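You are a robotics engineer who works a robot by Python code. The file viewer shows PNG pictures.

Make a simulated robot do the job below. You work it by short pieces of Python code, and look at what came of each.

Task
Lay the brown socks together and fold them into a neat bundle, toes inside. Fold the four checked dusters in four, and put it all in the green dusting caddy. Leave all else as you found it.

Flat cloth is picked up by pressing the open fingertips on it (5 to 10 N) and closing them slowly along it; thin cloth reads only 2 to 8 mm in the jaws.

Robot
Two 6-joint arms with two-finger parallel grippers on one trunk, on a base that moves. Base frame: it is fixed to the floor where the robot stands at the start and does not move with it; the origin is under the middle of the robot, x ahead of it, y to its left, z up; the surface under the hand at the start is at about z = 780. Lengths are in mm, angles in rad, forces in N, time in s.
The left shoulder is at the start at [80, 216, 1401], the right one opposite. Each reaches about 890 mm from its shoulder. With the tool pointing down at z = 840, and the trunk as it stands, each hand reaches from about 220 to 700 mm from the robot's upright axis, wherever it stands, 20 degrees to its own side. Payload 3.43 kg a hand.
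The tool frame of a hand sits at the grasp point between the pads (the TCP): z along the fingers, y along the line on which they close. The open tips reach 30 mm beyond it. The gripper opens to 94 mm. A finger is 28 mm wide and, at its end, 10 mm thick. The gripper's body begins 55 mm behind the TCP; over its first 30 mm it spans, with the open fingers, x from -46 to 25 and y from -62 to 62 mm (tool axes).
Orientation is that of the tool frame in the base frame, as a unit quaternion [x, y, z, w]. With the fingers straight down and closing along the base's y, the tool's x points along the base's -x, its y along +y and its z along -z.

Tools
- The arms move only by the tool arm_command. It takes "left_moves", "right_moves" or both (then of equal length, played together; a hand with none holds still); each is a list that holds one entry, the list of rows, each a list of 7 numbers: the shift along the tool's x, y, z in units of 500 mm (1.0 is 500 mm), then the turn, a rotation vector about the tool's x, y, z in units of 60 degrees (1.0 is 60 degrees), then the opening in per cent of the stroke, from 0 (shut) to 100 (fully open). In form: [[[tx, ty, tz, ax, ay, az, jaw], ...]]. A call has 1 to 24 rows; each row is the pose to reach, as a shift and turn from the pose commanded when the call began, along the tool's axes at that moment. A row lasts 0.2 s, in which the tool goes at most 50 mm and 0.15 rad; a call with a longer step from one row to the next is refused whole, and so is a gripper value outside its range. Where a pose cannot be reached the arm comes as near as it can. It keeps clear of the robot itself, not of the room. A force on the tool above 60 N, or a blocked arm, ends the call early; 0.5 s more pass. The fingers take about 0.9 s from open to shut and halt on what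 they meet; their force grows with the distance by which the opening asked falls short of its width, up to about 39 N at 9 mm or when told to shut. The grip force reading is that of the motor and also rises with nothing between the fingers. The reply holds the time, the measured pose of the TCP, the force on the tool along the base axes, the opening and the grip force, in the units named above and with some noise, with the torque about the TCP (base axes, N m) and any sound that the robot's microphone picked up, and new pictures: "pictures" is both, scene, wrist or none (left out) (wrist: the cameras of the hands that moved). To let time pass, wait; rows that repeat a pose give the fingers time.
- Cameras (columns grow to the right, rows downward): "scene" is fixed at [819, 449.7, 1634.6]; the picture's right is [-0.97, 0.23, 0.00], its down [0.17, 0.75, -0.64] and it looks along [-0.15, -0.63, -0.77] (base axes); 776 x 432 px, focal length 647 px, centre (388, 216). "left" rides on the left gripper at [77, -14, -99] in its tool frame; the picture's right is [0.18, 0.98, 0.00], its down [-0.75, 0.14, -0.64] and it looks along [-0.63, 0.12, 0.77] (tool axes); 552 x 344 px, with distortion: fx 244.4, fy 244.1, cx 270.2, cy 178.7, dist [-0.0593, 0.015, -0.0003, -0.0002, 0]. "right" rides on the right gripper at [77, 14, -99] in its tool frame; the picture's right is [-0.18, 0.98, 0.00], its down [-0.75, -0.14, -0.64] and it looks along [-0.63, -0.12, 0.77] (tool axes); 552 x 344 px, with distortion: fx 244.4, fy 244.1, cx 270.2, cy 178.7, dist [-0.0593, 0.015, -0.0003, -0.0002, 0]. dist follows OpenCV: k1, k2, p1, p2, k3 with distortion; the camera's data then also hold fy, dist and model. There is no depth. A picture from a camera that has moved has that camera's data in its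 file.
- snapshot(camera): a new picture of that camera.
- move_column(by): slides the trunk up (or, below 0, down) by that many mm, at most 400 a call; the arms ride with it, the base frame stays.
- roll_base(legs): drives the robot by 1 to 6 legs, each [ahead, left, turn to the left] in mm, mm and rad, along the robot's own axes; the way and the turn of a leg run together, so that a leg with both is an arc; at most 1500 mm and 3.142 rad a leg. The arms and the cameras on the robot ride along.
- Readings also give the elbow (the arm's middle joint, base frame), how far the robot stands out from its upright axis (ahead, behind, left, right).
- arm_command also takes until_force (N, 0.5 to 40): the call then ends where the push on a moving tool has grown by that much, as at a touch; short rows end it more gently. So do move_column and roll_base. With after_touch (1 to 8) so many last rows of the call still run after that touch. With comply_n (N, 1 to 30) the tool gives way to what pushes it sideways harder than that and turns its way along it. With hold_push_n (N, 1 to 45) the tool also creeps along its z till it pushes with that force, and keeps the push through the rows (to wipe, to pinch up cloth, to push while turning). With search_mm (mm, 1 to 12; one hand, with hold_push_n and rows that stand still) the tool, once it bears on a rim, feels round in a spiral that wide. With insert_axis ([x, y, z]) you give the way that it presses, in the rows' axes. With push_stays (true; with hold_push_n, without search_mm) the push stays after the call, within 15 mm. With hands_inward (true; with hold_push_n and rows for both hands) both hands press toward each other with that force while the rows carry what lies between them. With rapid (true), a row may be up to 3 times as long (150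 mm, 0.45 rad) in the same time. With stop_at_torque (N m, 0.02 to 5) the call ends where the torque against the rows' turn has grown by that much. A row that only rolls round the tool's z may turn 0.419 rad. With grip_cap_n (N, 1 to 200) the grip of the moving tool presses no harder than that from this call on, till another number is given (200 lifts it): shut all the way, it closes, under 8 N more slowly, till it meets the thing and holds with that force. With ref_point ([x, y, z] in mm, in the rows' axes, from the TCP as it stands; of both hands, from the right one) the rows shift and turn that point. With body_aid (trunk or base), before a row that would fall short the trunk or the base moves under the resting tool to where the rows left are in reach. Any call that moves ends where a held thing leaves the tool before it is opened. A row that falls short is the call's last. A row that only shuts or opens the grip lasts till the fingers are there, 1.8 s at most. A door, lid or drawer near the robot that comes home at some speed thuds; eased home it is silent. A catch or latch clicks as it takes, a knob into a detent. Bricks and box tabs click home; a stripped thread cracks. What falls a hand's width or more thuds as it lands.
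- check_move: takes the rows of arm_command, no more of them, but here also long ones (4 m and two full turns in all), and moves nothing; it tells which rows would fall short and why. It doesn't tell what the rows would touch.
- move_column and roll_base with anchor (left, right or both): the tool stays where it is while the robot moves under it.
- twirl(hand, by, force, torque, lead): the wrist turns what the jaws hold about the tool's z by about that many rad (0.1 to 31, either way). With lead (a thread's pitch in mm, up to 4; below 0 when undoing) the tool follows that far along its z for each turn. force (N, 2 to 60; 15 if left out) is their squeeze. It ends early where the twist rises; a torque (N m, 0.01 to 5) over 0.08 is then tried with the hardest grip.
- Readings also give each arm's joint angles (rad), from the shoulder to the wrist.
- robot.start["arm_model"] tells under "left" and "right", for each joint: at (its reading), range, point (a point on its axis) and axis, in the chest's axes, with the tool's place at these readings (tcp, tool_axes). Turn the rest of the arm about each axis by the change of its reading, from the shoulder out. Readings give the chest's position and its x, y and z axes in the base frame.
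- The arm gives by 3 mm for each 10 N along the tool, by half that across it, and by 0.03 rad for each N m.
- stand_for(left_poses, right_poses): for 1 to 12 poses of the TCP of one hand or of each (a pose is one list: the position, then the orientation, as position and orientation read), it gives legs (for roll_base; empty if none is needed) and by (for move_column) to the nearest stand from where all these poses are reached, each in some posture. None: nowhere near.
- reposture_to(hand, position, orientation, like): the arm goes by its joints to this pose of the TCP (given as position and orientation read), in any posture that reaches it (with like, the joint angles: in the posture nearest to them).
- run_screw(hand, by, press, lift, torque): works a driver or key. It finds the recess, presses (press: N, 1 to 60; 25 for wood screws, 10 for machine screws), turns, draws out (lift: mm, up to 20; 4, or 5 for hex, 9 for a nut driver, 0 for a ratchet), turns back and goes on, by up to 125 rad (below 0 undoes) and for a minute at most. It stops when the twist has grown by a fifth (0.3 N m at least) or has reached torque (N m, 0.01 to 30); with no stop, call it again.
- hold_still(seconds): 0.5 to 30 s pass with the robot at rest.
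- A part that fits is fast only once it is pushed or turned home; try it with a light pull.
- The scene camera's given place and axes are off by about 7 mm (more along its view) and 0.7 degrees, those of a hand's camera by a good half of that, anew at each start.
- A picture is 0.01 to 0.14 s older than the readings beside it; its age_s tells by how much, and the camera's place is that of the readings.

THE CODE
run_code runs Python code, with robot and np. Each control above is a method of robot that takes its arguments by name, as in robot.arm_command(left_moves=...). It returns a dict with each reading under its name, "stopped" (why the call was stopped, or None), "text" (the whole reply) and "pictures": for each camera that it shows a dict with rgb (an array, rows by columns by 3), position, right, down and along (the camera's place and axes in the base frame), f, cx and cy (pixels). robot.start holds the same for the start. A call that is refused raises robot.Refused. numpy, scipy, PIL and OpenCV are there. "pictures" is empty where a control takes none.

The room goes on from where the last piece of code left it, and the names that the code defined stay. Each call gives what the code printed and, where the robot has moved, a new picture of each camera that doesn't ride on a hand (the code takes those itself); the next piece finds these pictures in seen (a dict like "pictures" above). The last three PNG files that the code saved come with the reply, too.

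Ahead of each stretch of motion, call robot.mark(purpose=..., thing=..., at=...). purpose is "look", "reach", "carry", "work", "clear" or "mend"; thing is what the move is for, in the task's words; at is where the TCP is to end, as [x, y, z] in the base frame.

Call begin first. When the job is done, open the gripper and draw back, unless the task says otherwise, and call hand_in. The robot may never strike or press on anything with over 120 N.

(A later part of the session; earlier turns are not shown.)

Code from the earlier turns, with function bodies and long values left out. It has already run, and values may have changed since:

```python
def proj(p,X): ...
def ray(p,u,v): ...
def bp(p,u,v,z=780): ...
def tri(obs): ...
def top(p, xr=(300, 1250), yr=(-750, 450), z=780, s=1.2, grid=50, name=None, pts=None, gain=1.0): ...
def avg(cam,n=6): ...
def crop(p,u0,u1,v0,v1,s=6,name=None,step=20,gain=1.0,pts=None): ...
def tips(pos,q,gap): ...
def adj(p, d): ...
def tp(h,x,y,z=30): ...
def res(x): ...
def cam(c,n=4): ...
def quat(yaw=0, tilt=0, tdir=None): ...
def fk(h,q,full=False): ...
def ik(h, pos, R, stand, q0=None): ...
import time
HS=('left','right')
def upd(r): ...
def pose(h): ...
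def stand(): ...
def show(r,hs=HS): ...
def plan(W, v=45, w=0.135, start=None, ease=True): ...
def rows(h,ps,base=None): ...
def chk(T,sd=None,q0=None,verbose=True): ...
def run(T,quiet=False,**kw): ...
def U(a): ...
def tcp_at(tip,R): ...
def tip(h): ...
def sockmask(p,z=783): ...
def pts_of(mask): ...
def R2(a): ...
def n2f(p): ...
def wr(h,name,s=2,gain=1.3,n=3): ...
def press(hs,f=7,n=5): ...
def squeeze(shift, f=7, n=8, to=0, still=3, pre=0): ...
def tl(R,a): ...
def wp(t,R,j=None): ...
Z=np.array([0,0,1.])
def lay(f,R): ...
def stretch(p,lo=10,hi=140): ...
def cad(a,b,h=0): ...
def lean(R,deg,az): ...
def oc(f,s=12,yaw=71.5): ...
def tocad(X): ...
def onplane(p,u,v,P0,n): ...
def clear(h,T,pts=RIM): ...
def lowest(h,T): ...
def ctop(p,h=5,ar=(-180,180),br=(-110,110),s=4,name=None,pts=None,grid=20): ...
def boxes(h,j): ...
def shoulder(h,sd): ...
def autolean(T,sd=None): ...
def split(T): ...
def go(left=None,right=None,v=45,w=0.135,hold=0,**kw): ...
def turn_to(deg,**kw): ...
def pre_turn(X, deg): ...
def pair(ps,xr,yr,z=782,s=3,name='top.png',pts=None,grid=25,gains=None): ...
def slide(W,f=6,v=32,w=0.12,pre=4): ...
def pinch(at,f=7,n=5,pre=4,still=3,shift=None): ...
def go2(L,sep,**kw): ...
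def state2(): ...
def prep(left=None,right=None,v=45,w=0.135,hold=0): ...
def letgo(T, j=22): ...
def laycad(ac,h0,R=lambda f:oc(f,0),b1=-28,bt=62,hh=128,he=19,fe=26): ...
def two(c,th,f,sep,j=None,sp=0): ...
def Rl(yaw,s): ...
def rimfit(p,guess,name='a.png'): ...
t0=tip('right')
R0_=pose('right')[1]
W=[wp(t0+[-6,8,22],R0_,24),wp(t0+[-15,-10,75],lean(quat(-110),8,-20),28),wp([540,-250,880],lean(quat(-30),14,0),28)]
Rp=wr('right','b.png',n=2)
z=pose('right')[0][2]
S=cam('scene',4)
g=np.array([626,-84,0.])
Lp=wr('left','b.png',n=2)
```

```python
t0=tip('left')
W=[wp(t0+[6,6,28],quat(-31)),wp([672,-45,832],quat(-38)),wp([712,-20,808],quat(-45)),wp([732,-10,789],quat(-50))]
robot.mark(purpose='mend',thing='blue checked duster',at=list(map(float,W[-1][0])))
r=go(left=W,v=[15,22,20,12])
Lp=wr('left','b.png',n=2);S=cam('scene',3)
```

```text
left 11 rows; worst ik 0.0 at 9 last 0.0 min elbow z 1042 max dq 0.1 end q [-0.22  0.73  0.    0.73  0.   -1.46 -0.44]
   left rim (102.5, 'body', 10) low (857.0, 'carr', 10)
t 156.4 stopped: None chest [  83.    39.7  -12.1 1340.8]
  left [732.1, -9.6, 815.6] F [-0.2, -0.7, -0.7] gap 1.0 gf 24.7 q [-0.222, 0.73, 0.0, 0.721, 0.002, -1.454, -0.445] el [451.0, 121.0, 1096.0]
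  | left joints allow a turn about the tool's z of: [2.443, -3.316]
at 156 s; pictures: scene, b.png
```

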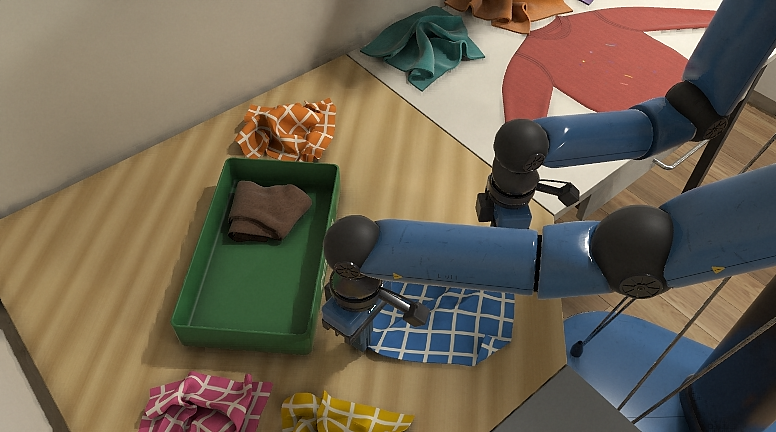

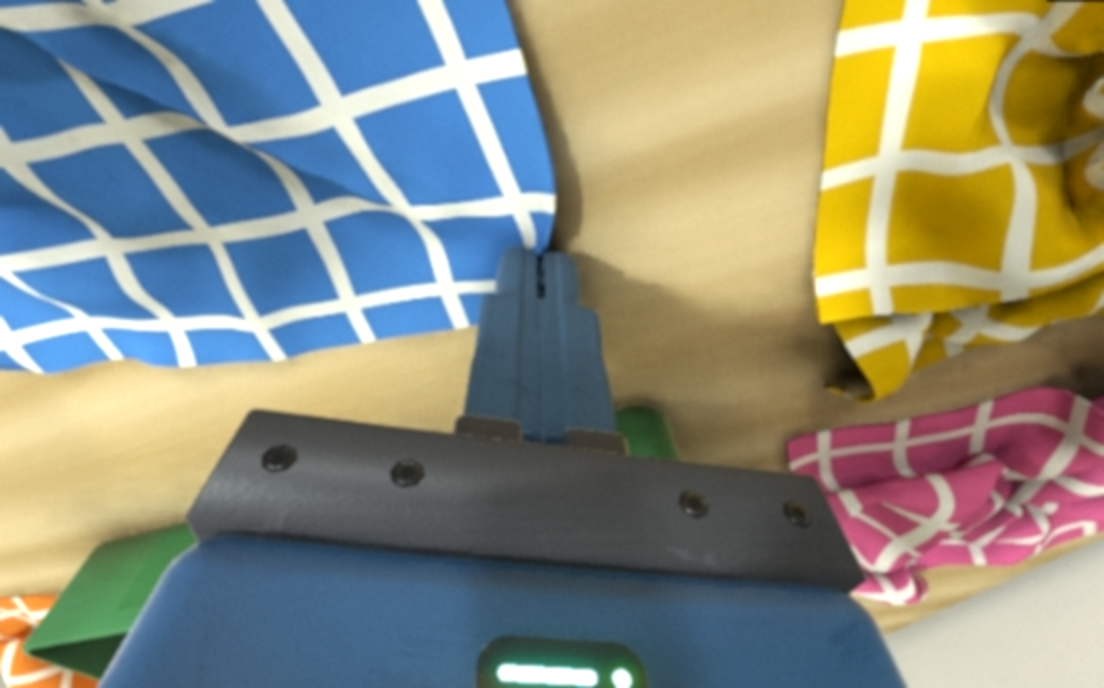

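```python
pl,Rl_=pose('left');pr,Rr_=pose('right')
WL=[(pl+[10,6,14],None,24),(pl+[-10,10,45],quat(-60),34),([618,8,850],quat(-104),42)]
WR=[(pr+[0,0,14],None,10),(pr+[10,-8,42],quat(5),24),([570,-170,850],quat(76),42)]
T=prep(left=WL,right=WR,v=[14,30,40],w=0.145)
T={'left':[(pl,Rl_,22)]+[(p,R,max(j,22)) for p,R,j in T['left']],'right':[(pr,Rr_,8)]+T['right']}
robot.mark(purpose='reach',thing='blue checked duster',at=[570,-170,850])
r=run(T)
def look3(xr,yr,s=1.7,pts=None,z=782,n=2):
    global S,Lp,Rp
    S=cam('scene',n+1);Lp=cam('left',n);Rp=cam('right',n);pair([S,Lp,Rp],xr,yr,z=z,s=s,pts=pts,gains=[1.2,1.1,1.5])
look3((420,770),(-260,90),s=1.6)
wr('left','a.png');wr('right','b.png');
```

```text
left 13 rows; worst ik 0.0 at 9 last 0.0 min elbow z 1010 max dq 0.21 end q [-0.29  0.33  0.    1.49  0.   -1.83 -1.31]
right 13 rows; worst ik 0.0 at 8 last 0.0 min elbow z 979 max dq 0.15 end q [-0.25  0.29  0.    1.56  0.   -1.85 -1.29]
   left rim (98.0, 'back', 0) low (857.5, 'carr', 0)
   right rim (199.4, 'body', 12) low (853.8, 'carr', 0)
t 160.1 stopped: None chest [  83.5   39.4  -12.1 1340.8]
  left [617.5, 7.1, 849.6] F [-1.5, 0.0, -1.5] gap 40.8 gf 0.2 q [-0.295, 0.33, 0.0, 1.497, -0.002, -1.827, -1.306] el [340.0, 160.0, 1010.0]
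  right [570.2, -170.7, 847.9] F [-0.6, -1.3, -0.8] gap 41.5 gf 0.1 q [-0.25, 0.286, 0.0, 1.555, -0.002, -1.841, -1.283] el [254.0, -183.0, 1004.0]
  | left joints allow a turn about the tool's z of: [1.571, -4.189] | right joints allow a turn about the tool's z of: [4.189, -1.571]
at 160 s; pictures: scene, top.png, a.png, b.png
```

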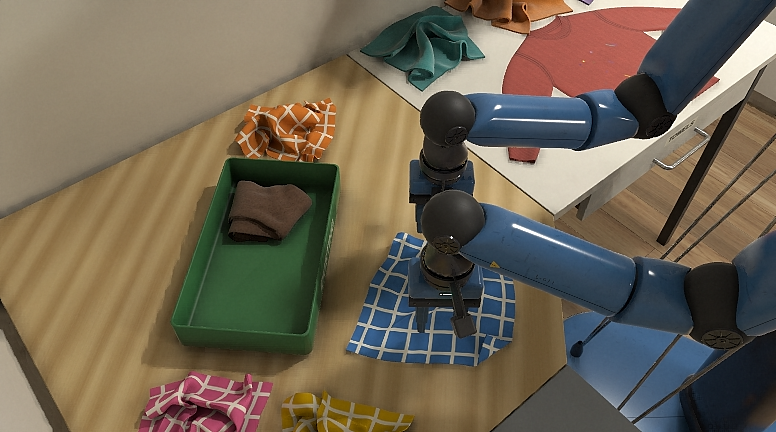

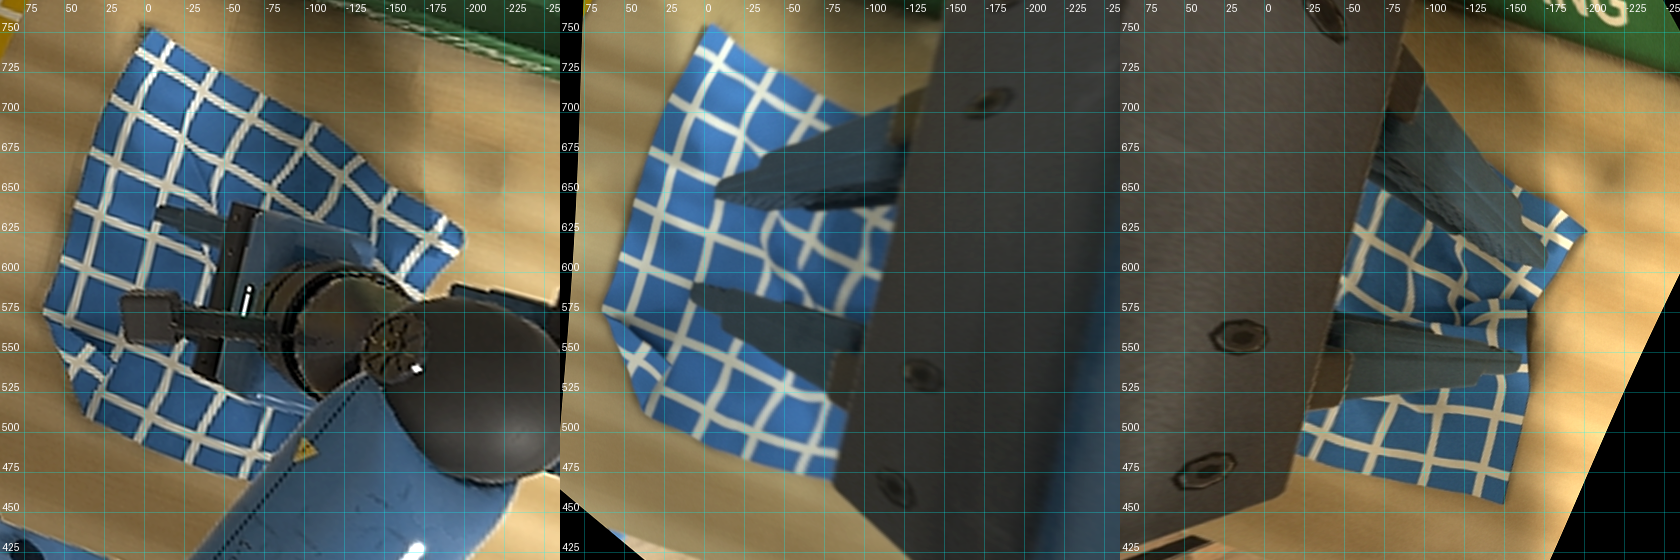

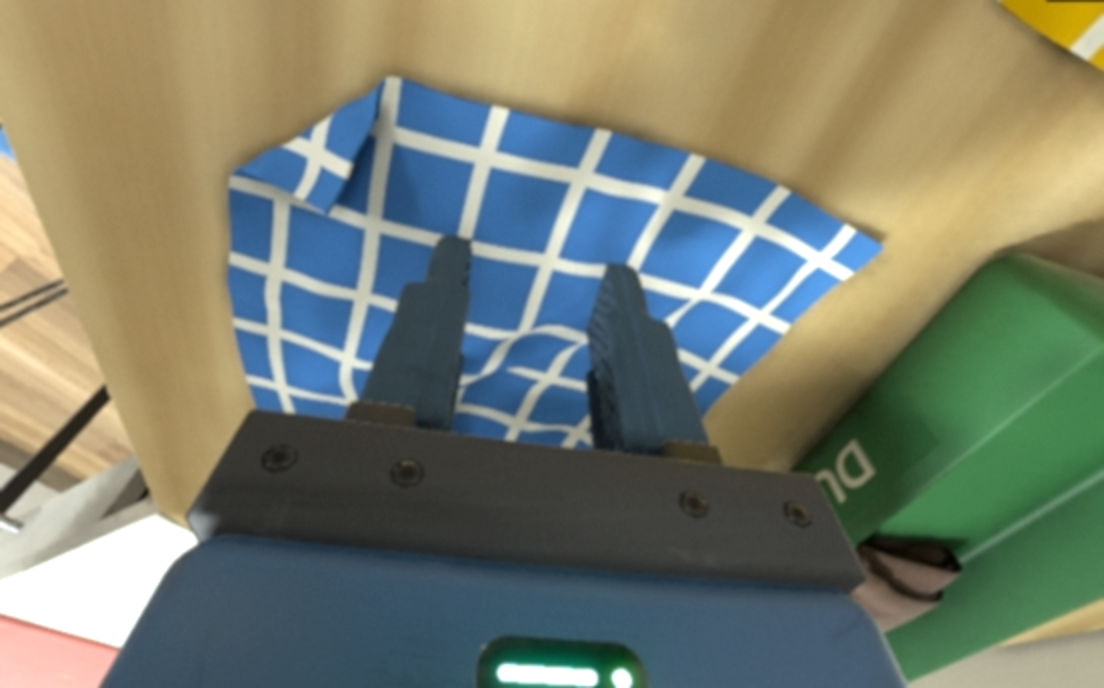

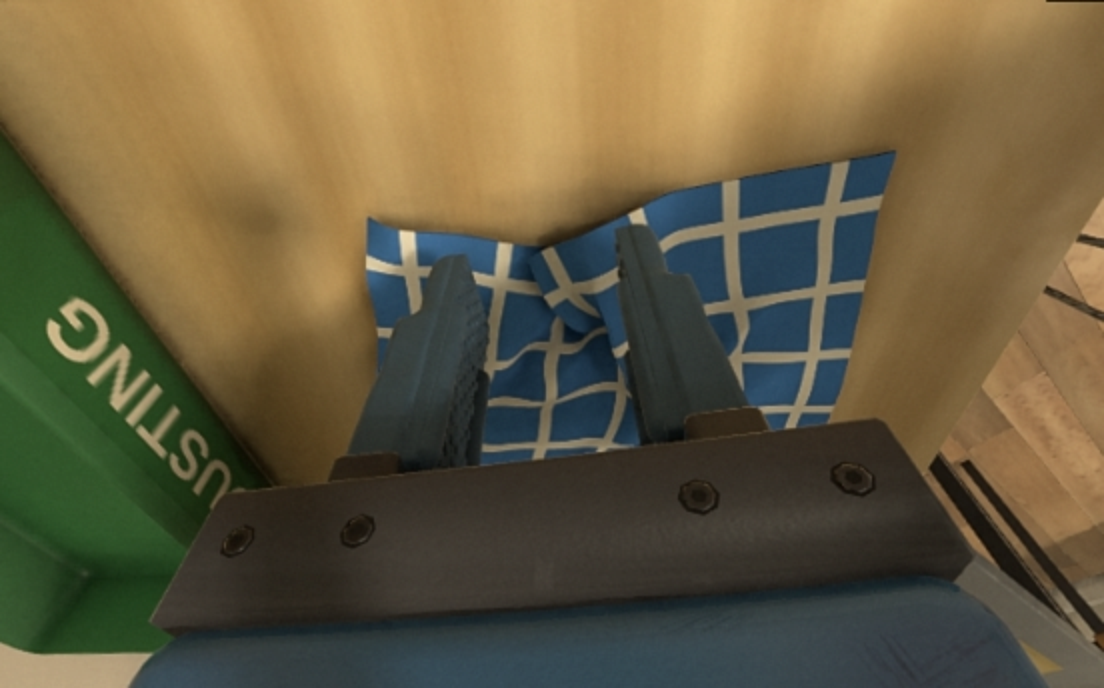

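```python
gL=np.array([637,18,0.])
robot.mark(purpose='mend',thing='blue checked duster',at=[690,-205,812])
r=go(left=[(gL+830*Z,quat(-106),42),(gL+816*Z,quat(-106),42)],right=[([612,-175,838],quat(66),12),([620,-178,816],quat(62),10)],v=[25,15])
z=pose('right')[0][2]; pl,Rl_=pose('left')
r=slide({'right':[([692,-198,z],quat(72),None)],'left':[(pl,None,None)]},v=16)
look3((420,770),(-260,90),s=1.6)
wr('left','a.png');wr('right','b.png');
```

```text
left 5 rows; worst ik 0.0 at 0 last 0.0 min elbow z 1012 max dq 0.05 end q [-0.25  0.36  0.    1.35  0.   -1.71 -1.39]
right 5 rows; worst ik 0.0 at 2 last 0.0 min elbow z 1009 max dq 0.1 end q [-0.23  0.43  0.    1.24  0.   -1.67 -1.06]
   left rim (188.8, 'body', 4) low (854.0, 'carr', 4)
   right rim (141.1, 'body', 4) low (854.0, 'carr', 4)
t 162.0 stopped: None chest [  83.7   39.3  -12.1 1340.8]
  left [637.2, 18.1, 816.1] F [-0.5, 0.1, -1.1] gap 40.8 gf 0.2 q [-0.255, 0.36, 0.0, 1.349, -0.002, -1.709, -1.384] el [351.0, 161.0, 1015.0]
  right [619.3, -177.8, 815.4] F [-0.2, -0.4, -1.1] gap 9.9 gf 0.2 q [-0.232, 0.428, 0.0, 1.243, -0.002, -1.674, -1.063] el [300.0, -184.0, 1026.0]
  | left joints allow a turn about the tool's z of: [1.571, -4.363] | right joints allow a turn about the tool's z of: [4.014, -1.92]
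right 10 rows; worst ik 0.0 at 5 last 0.0 min elbow z 1027 max dq 0.11 end q [-0.19  0.71  0.    0.76  0.   -1.47 -1.27]
left 10 rows; worst ik 0.0 at 0 last 0.0 min elbow z 1015 max dq 0.0 end q [-0.25  0.36  0.    1.35 -0.   -1.71 -1.39]
t 164.4 stopped: None chest [  81.9   39.9  -12.1 1340.8]
  right [692.1, -197.9, 811.6] F [-2.5, 1.8, 7.0] gap 9.9 gf 0.0 q [-0.194, 0.717, 0.0, 0.728, 0.0, -1.447, -1.272] el [383.0, -193.0, 1092.0]
  left [637.3, 18.1, 811.4] F [-0.2, 1.0, 6.6] gap 40.8 gf 0.1 q [-0.255, 0.361, 0.0, 1.326, -0.003, -1.691, -1.384] el [352.0, 161.0, 1015.0]
  | left joints allow a turn about the tool's z of: [1.571, -4.363] | right joints allow a turn about the tool's z of: [4.189, -1.745]
at 164 s; pictures: scene, top.png, a.png, b.png
```

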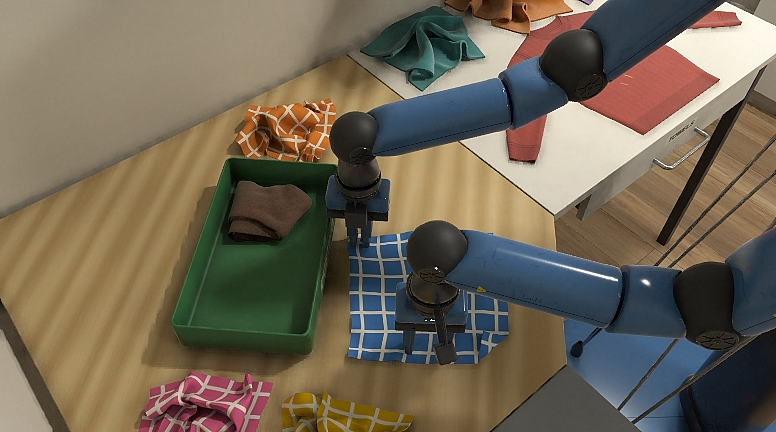

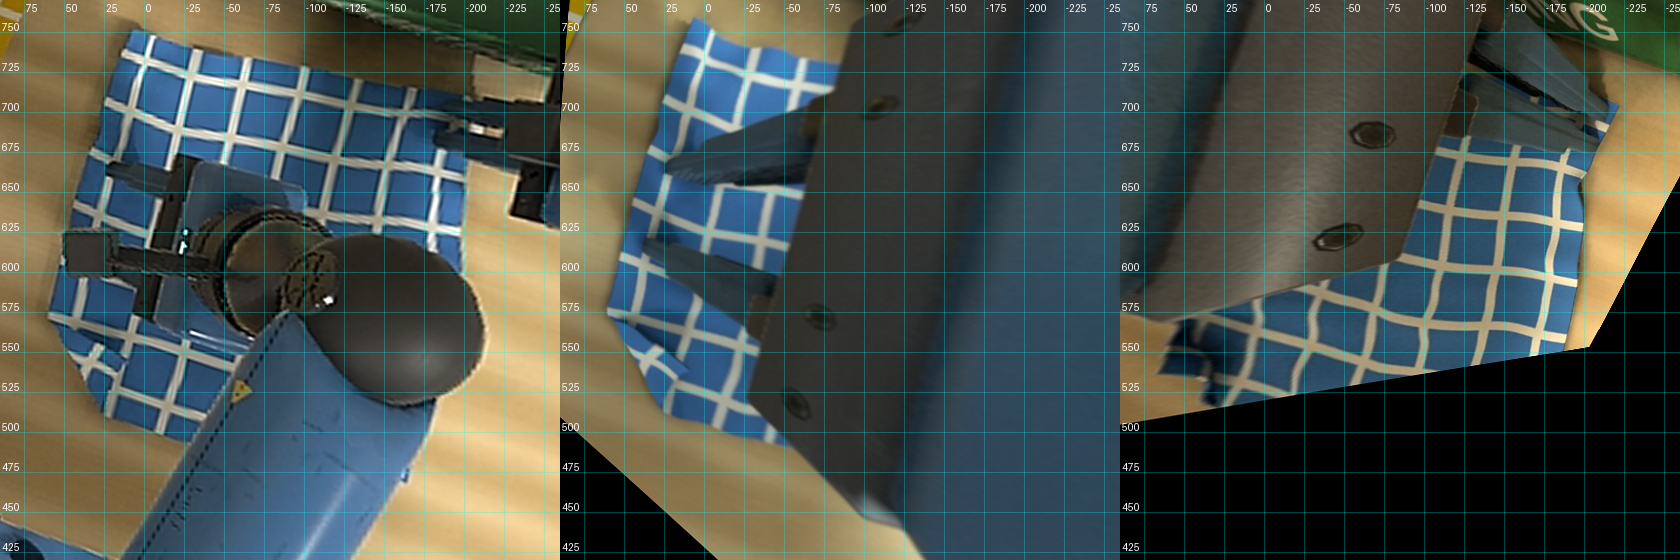

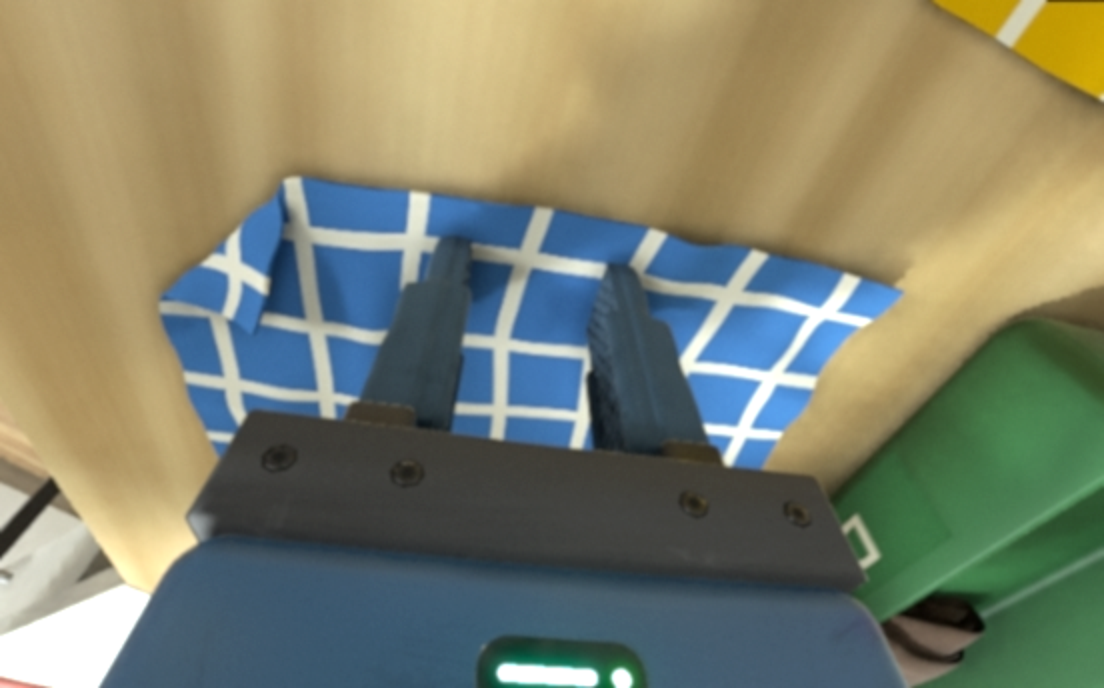

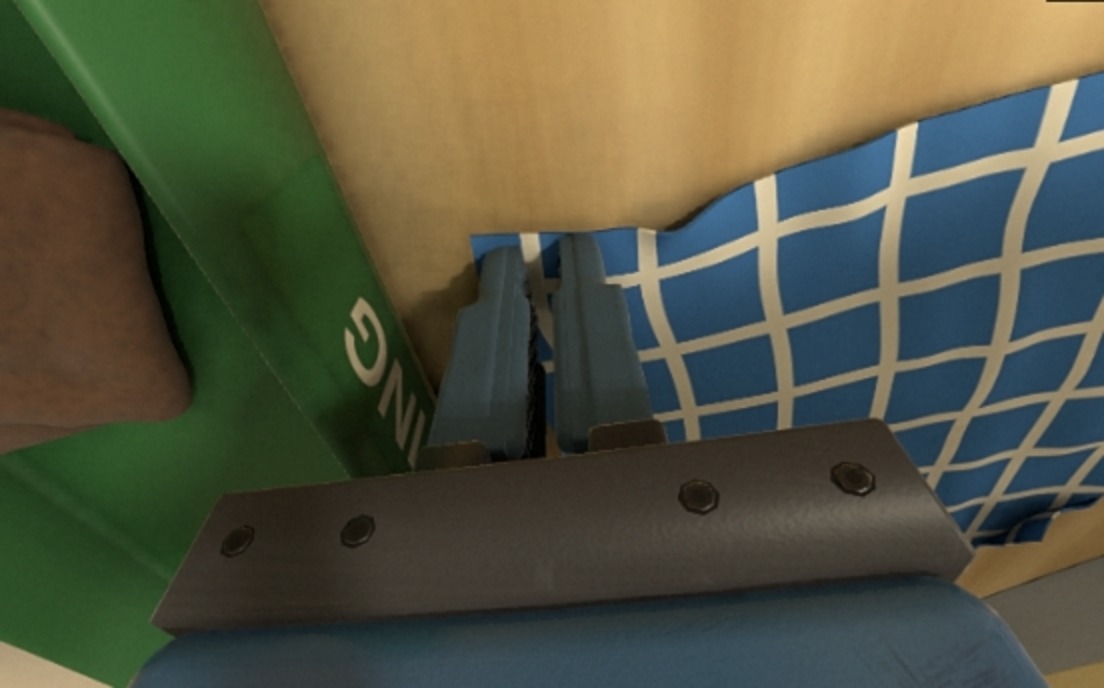

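```python
def test2(ws):
    # ws: list of (left wp, right wp)
    T=plan({'left':[(w[0][0],w[0][1],w[0][2]) for w in ws],'right':[(w[1][0],w[1][1],w[1][2]) for w in ws]},v=45,w=0.14)
    n=len(T['left']); idx=np.unique(np.linspace(0,n-1,min(n,24)).round().astype(int))
    return robot.check_move(**{h+'_moves':[rows(h,[T[h][i] for i in idx])] for h in T})['text'][:330]
for th,c0 in[(-57,(615,-175)),(-57,(635,-150)),(30,(665,-20))]:
    c=np.r_[c0,782]; 
    print('fold1',th,c0,test2([two(c+120*Z,th,15,190,0),two(c-125*U(th)+12*Z,th,38,190,0)]))
    m=c-62*U(th); th2=th+90 if th<0 else th-90
    for sep,sp in[(86,8),(86,12),(86,16)]:
        print('  fold2',th2,sep,sp,test2([two(m+60*Z,th2,0,sep+40,40,sp),two(m,th2,0,sep,40,sp)]))
for sep,sp in[(86,8),(86,12),(86,16)]:
    print('caddy',sep,sp,test2([two(cad(70,-150,170),-18.5,25,sep,0,sp),two(cad(70,58,120),-18.5,48,sep,0,sp),two(cad(70,-28,20),-18.5,28,sep,0,sp)]))
```

```text
fold1 -57 (615, -175) every row is in reach
  fold2 33 86 8 every row is in reach
  fold2 33 86 12 every row is in reach
  fold2 33 86 16 every row is in reach
fold1 -57 (635, -150) every row is in reach
  fold2 33 86 8 every row is in reach
  fold2 33 86 12 every row is in reach
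  fold2 33 86 16 every row is in reach
fold1 30 (665, -20) every row is in reach
  fold2 -60 86 8 every row is in reach
  fold2 -60 86 12 every row is in reach
  fold2 -60 86 16 every row is in reach
caddy 86 8 left hand would fall short: row 11, 12, 13, 14 (row 11: the arm is stretched; short by 20.0 mm and 0.035 rad; the last pose is in reach with the trunk moved by -150.0 mm; with body_aid the robot looks for a place from which the rows are in reach)
right hand would fall short: row 11, 12, 13 (row 11: the arm is stretched; short by
caddy 86 12 left hand would fall short: row 11, 12, 13, 14, 15 (row 11: the arm is stretched; short by 5.0 mm and 0.017 rad; the last pose is in reach with the trunk moved by -150.0 mm; with body_aid the robot looks for a place from which the rows are in reach)
right hand would fall short: row 12, 13 (row 12: the arm is stretched; short by 
caddy 86 16 left hand would fall short: row 11, 12, 13, 14, 15 (row 11: the arm is stretched; short by 9.0 mm and 0.017 rad; the last pose is in reach with the trunk moved by -150.0 mm; with body_aid the robot looks for a place from which the rows are in reach)
right hand would fall short: row 13 (row 13: the arm is stretched; short by 11.0
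at 164 s; pictures: scene
```

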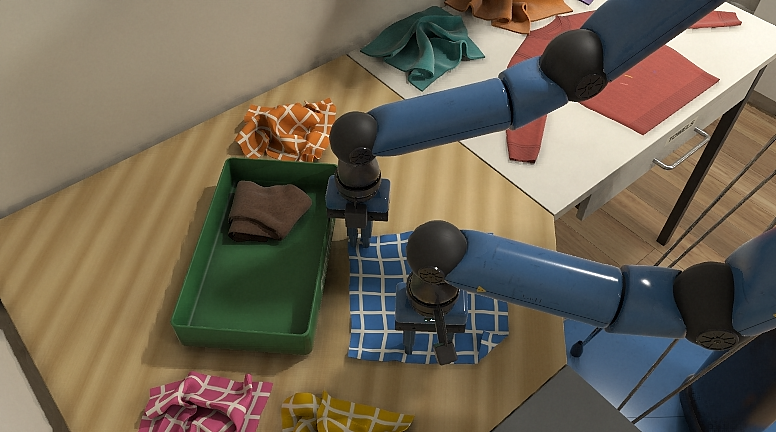

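```python
def handgap(T):
    best=(1e9,)
    for i,(l,r_) in enumerate(zip(T['left'],T['right'])):
        P=[]
        for k,(lo,hi) in boxes('right',r_[2]).items():
            g=np.stack(np.meshgrid(*[np.linspace(lo[a],hi[a],5) for a in range(3)]),-1).reshape(-1,3)
            if k=='wrist': g=g[np.hypot(g[:,0],g[:,1])<57]
            P.append(r_[1].apply(g)+r_[0])
        c=clear('left',[l],np.vstack(P))
        if c[0]<best[0]: best=(c[0],c[1],i)
    return best
gR=np.array([598,-166,0.]); pr,Rr_=pose('right')
robot.mark(purpose='reach',thing='blue checked duster',at=list(map(float,gR+817*Z)))
r=go(right=[(pr+22*Z,None,14),(gR+[12,-4,840],quat(78),42),(gR+818*Z,quat(78),42)],v=[18,35,18])
robot.mark(purpose='work',thing='blue checked duster',at=list(map(float,gR+812*Z)))
r=pinch({'left':pose('left')[0],'right':gR+815*Z},n=4,pre=3,still=2)
Rp=wr('right','b.png',n=1)
if all(1.5<r[h+'_finger_gap']<4 for h in HS):
    c,th,sep=state2(); print(c,th,sep); sep+=3
    robot.mark(purpose='work',thing='blue checked duster',at=[545,-225,945])
    r=go2([(c+35*Z,th,0,None),(c+[0,-10,100],th-4,10,None),([622,-125,922],-35,18,None),([628,-160,917],-57,16,None)],sep,v=[20,30,25,25],w=0.11,hold=2)
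    time.sleep(1);Rp=wr('right','b.png',n=1);Lp=wr('left','a.png',n=1)
```

```text
right 7 rows; worst ik 0.0 at 3 last 0.0 min elbow z 1016 max dq 0.21 end q [-0.25  0.37  0.    1.34  0.   -1.71 -1.32]
   right rim (74.2, 'body', 0) low (856.0, 'carr', 6)
t 166.1 stopped: None chest [  82.7   39.5  -12.1 1340.8]
  right [597.0, -166.5, 814.7] F [-1.8, -1.0, 0.2] gap 42.2 gf 0.1 q [-0.255, 0.356, 0.0, 1.347, 0.0, -1.7, -1.318] el [277.0, -181.0, 1014.0]
  | right joints allow a turn about the tool's z of: [4.189, -1.571]
t 174.1 stopped: None chest [  82.2   39.7  -12.1 1340.8]
  left [637.4, 17.8, 811.5] F [-0.6, 0.8, 5.6] gap 2.7 gf 11.9 q [-0.253, 0.36, 0.0, 1.332, 0.0, -1.689, -1.395] el [352.0, 161.0, 1015.0]
  right [599.6, -165.5, 811.4] F [-1.4, -0.6, 7.8] gap 2.4 gf 16.4 q [-0.257, 0.365, 0.0, 1.323, 0.002, -1.686, -1.316] el [280.0, -181.0, 1016.0]
  | left joints allow a turn about the tool's z of: [1.571, -4.363] | right joints allow a turn about the tool's z of: [4.189, -1.571]
[618.6  -73.88 781.45] -11.642119953105336 187.0226530840535
right extra tilt [0. 0. 0. 0. 0. 0. 0. 0. 0. 0. 2. 2.]
left 14 rows; worst ik 0.0 at 9 last 0.0 min elbow z 1010 max dq 0.12 end q [-0.34  0.61  0.    1.32  0.12 -1.68 -1.99]
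right 14 rows; worst ik 0.0 at 4 last 0.0 min elbow z 993 max dq 0.14 end q [-0.29  0.2   0.    1.97 -0.27 -1.98 -0.63]
   left rim (144.5, 'fing', 13) low (861.1, 'carr', 0)
   right rim (166.0, 'body', 0) low (861.1, 'carr', 0)
t 177.0 stopped: None chest [  83.9   39.4  -12.1 1340.8]
  left [703.9, -101.4, 941.7] F [-0.7, -1.9, 0.2] gap 2.7 gf 11.5 q [-0.342, 0.609, 0.0, 1.312, 0.119, -1.672, -1.983] el [409.0, 109.0, 1065.0]
  right [542.9, -205.2, 941.5] F [0.5, 2.8, -1.3] gap 2.4 gf 16.5 q [-0.288, 0.194, 0.0, 1.967, -0.269, -1.981, -0.628] el [222.0, -180.0, 992.0]
  | left joints allow a turn about the tool's z of: [0.873, -4.887] | right joints allow a turn about the tool's z of: [3.491, -2.269]
at 178 s; pictures: scene, b.png, a.png
```

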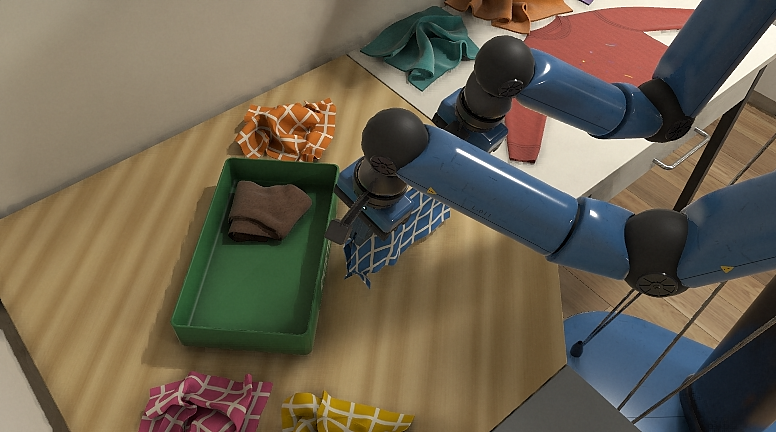

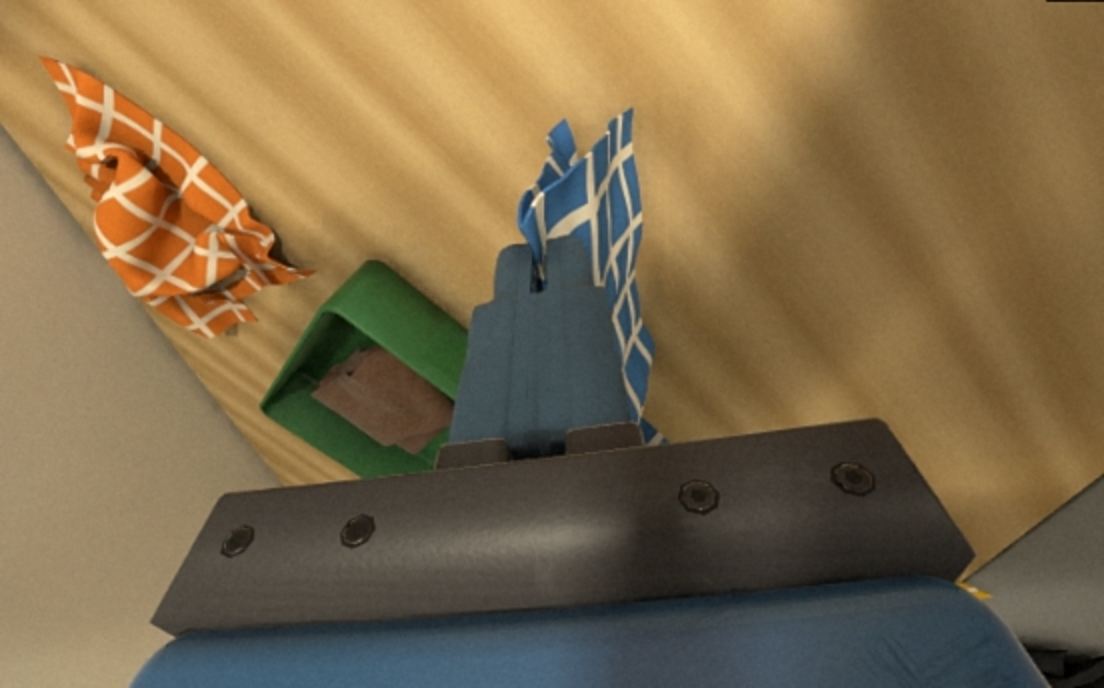

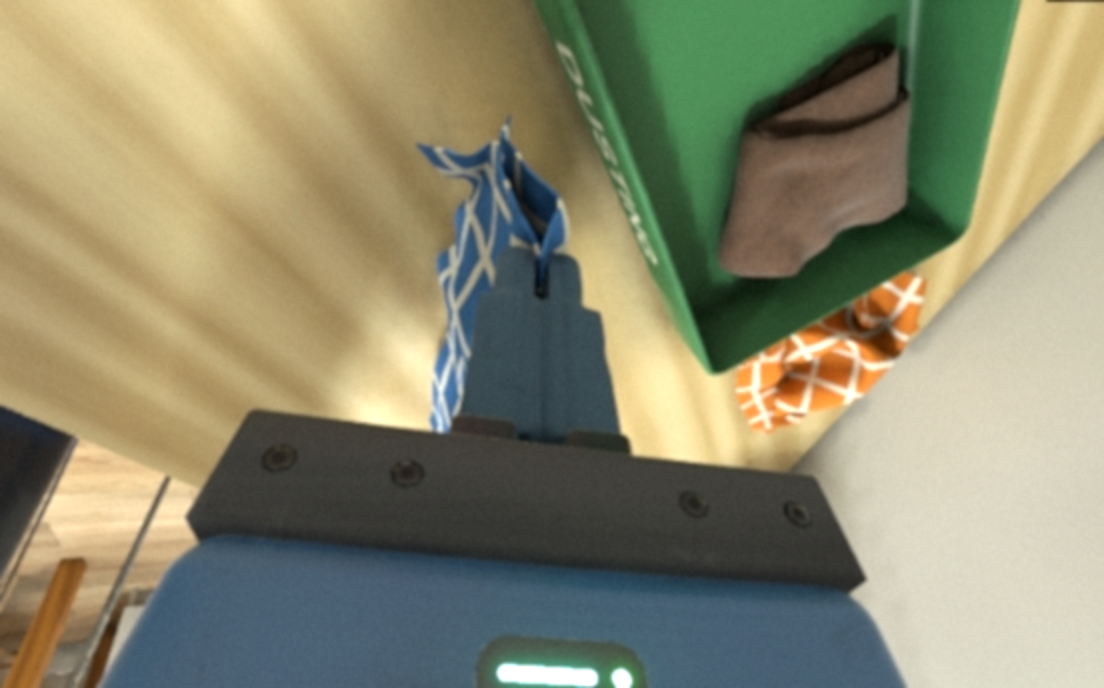

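```python
time.sleep(2.5)
Lp=cam('left',4);crop(Lp,190,310,40,160,s=8,name='a.png',gain=1.1,step=0);S=cam('scene',4);crop(S,330,420,215,305,s=10,name='c.png',gain=1.6,step=0)
```

```text
at 178 s; pictures: a.png, c.png
```

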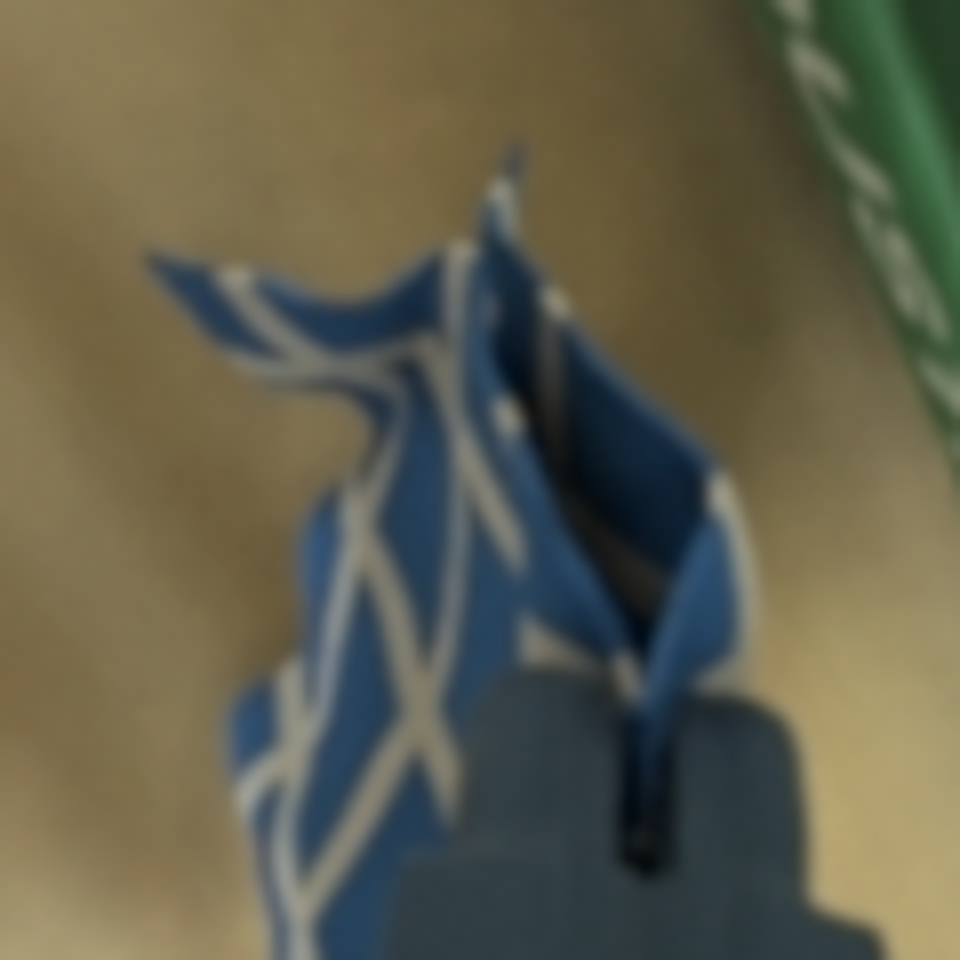

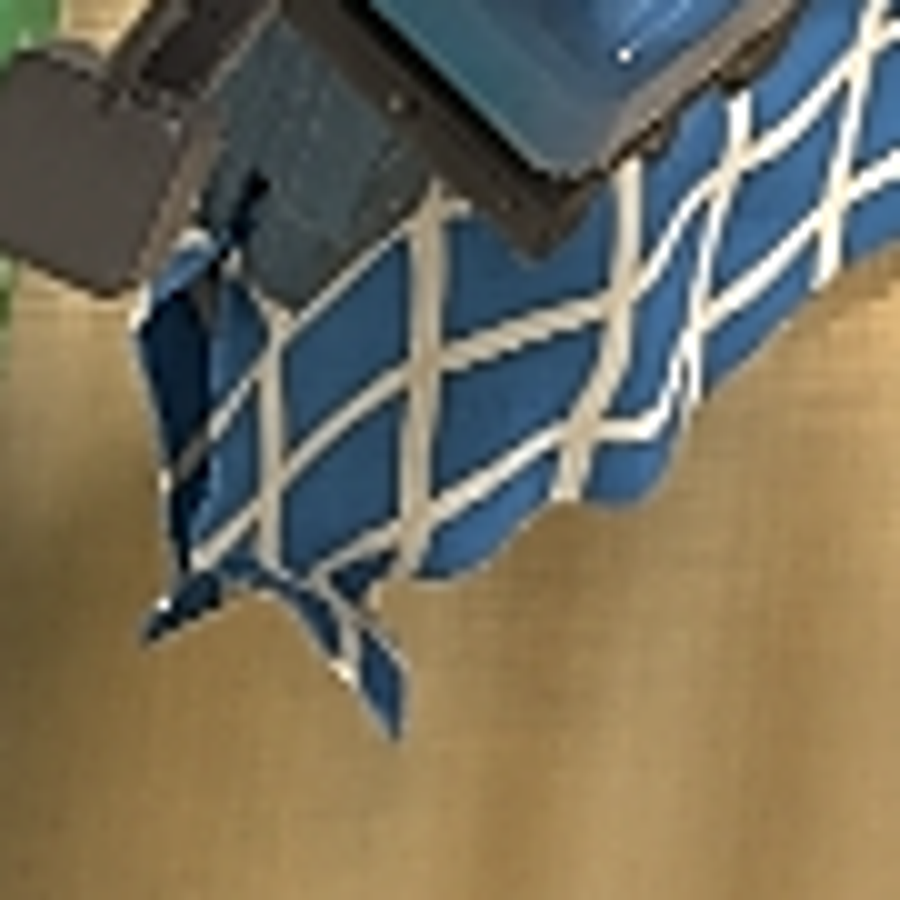

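```python
c,th,sep=state2(); c0=np.r_[c[:2],782]; d=U(th)
L=[(c0-6*d+104*Z,th,18,None),(c0-42*d+85*Z,th,24,None),(c0-86*d+53*Z,th,32,None),(c0-124*d+21*Z,th,37,None),(c0-141*d+11*Z,th,38,None)]
robot.mark(purpose='work',thing='blue checked duster',at=list(map(float,two(L[-1][0],th,38,sep)[1][0])))
r=go2(L,sep,v=18,w=0.1)
Rp=wr('right','b.png',n=1);Lp=wr('left','a.png',n=1);S=cam('scene',2)
```

```text
left 13 rows; worst ik 0.0 at 3 last 0.0 min elbow z 979 max dq 0.07 end q [-0.08  0.01  0.    1.67  0.45 -1.19 -2.34]
right 13 rows; worst ik 0.0 at 0 last 0.0 min elbow z 978 max dq 0.06 end q [-0.87 -0.02  0.    1.71 -0.67 -1.72 -0.  ]
   left rim (134.7, 'fing', 1) low (821.8, 'body', 12)
   right rim (249.3, 'fing', 1) low (821.8, 'body', 12)
t 181.4 stopped: None chest [  83.7   39.3  -12.1 1340.8]
  left [621.5, 25.7, 816.5] F [-0.4, -3.1, -0.6] gap 2.7 gf 11.0 q [-0.075, 0.009, 0.0, 1.676, 0.449, -1.18, -2.347] el [245.0, 222.0, 979.0]
  right [462.0, -78.8, 816.1] F [1.0, 2.0, -1.2] gap 2.4 gf 16.1 q [-0.873, -0.017, 0.0, 1.705, -0.67, -1.714, -0.002] el [141.0, -169.0, 978.0]
  | left joints allow a turn about the tool's z of: [0.524, -5.236] | right joints allow a turn about the tool's z of: [2.967, -2.967]
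at 181 s; pictures: scene, b.png, a.png
```

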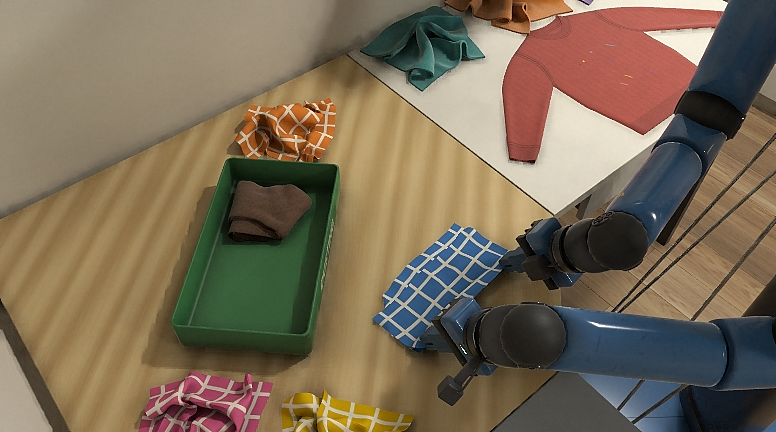

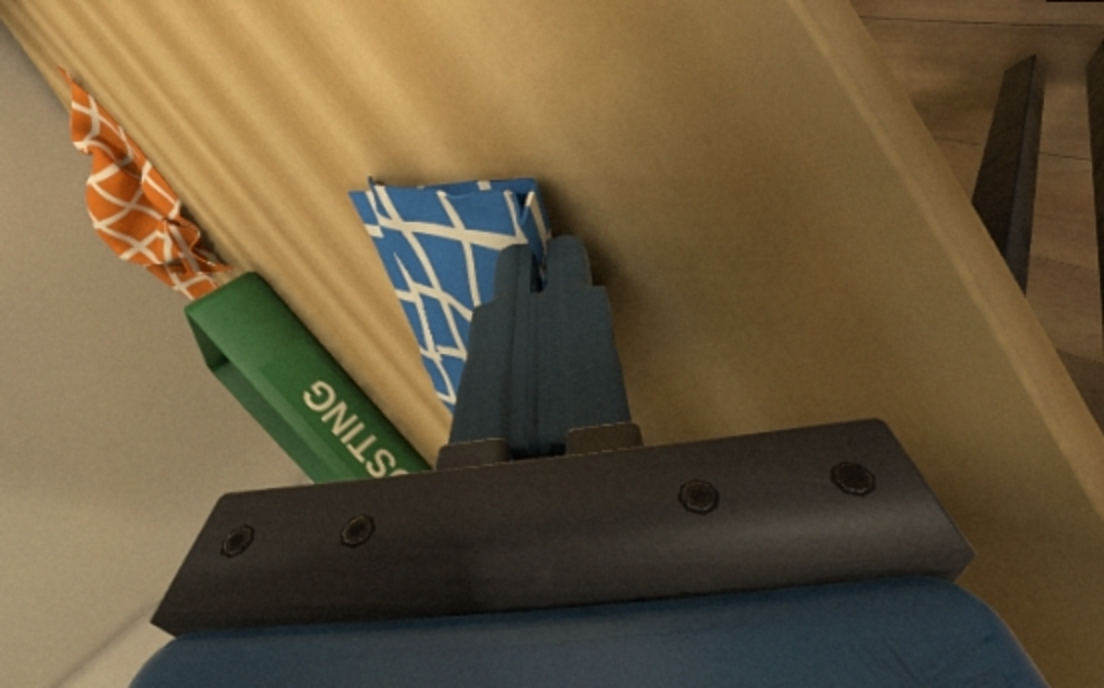

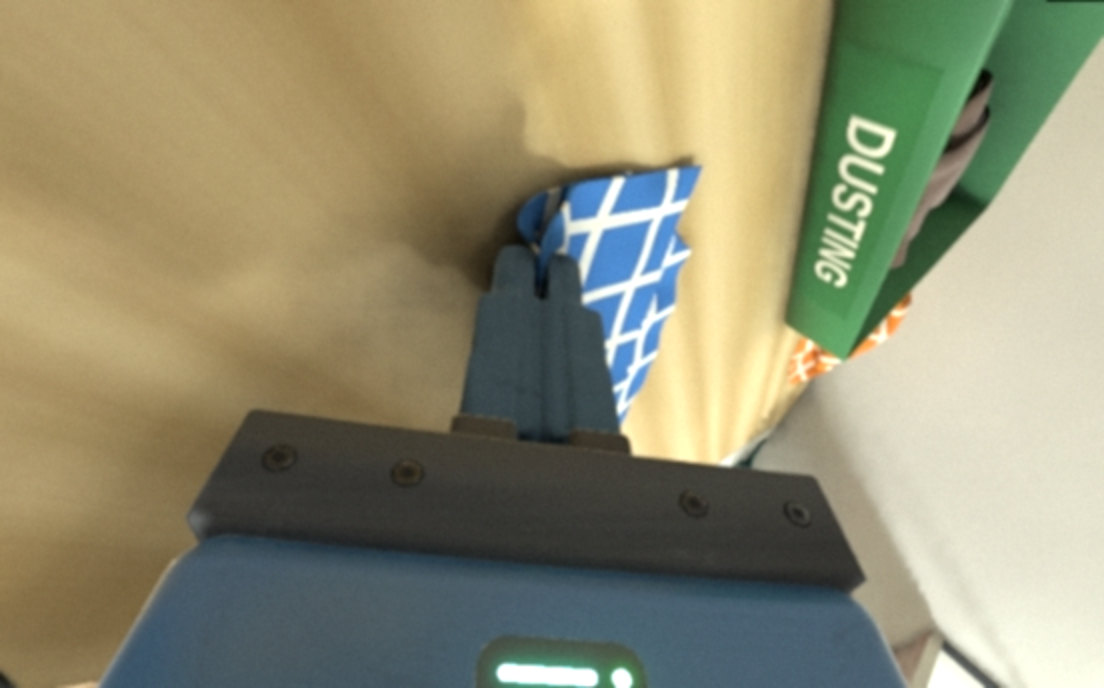

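```python
S=cam('scene',5);top(S,(450,740),(-230,60),z=783,s=3.6,name='top.png',gain=1.3,grid=25);crop(S,360,520,210,360,s=7,name='c.png',gain=1.3,step=0)
```

```text
at 181 s; pictures: top.png, c.png
```

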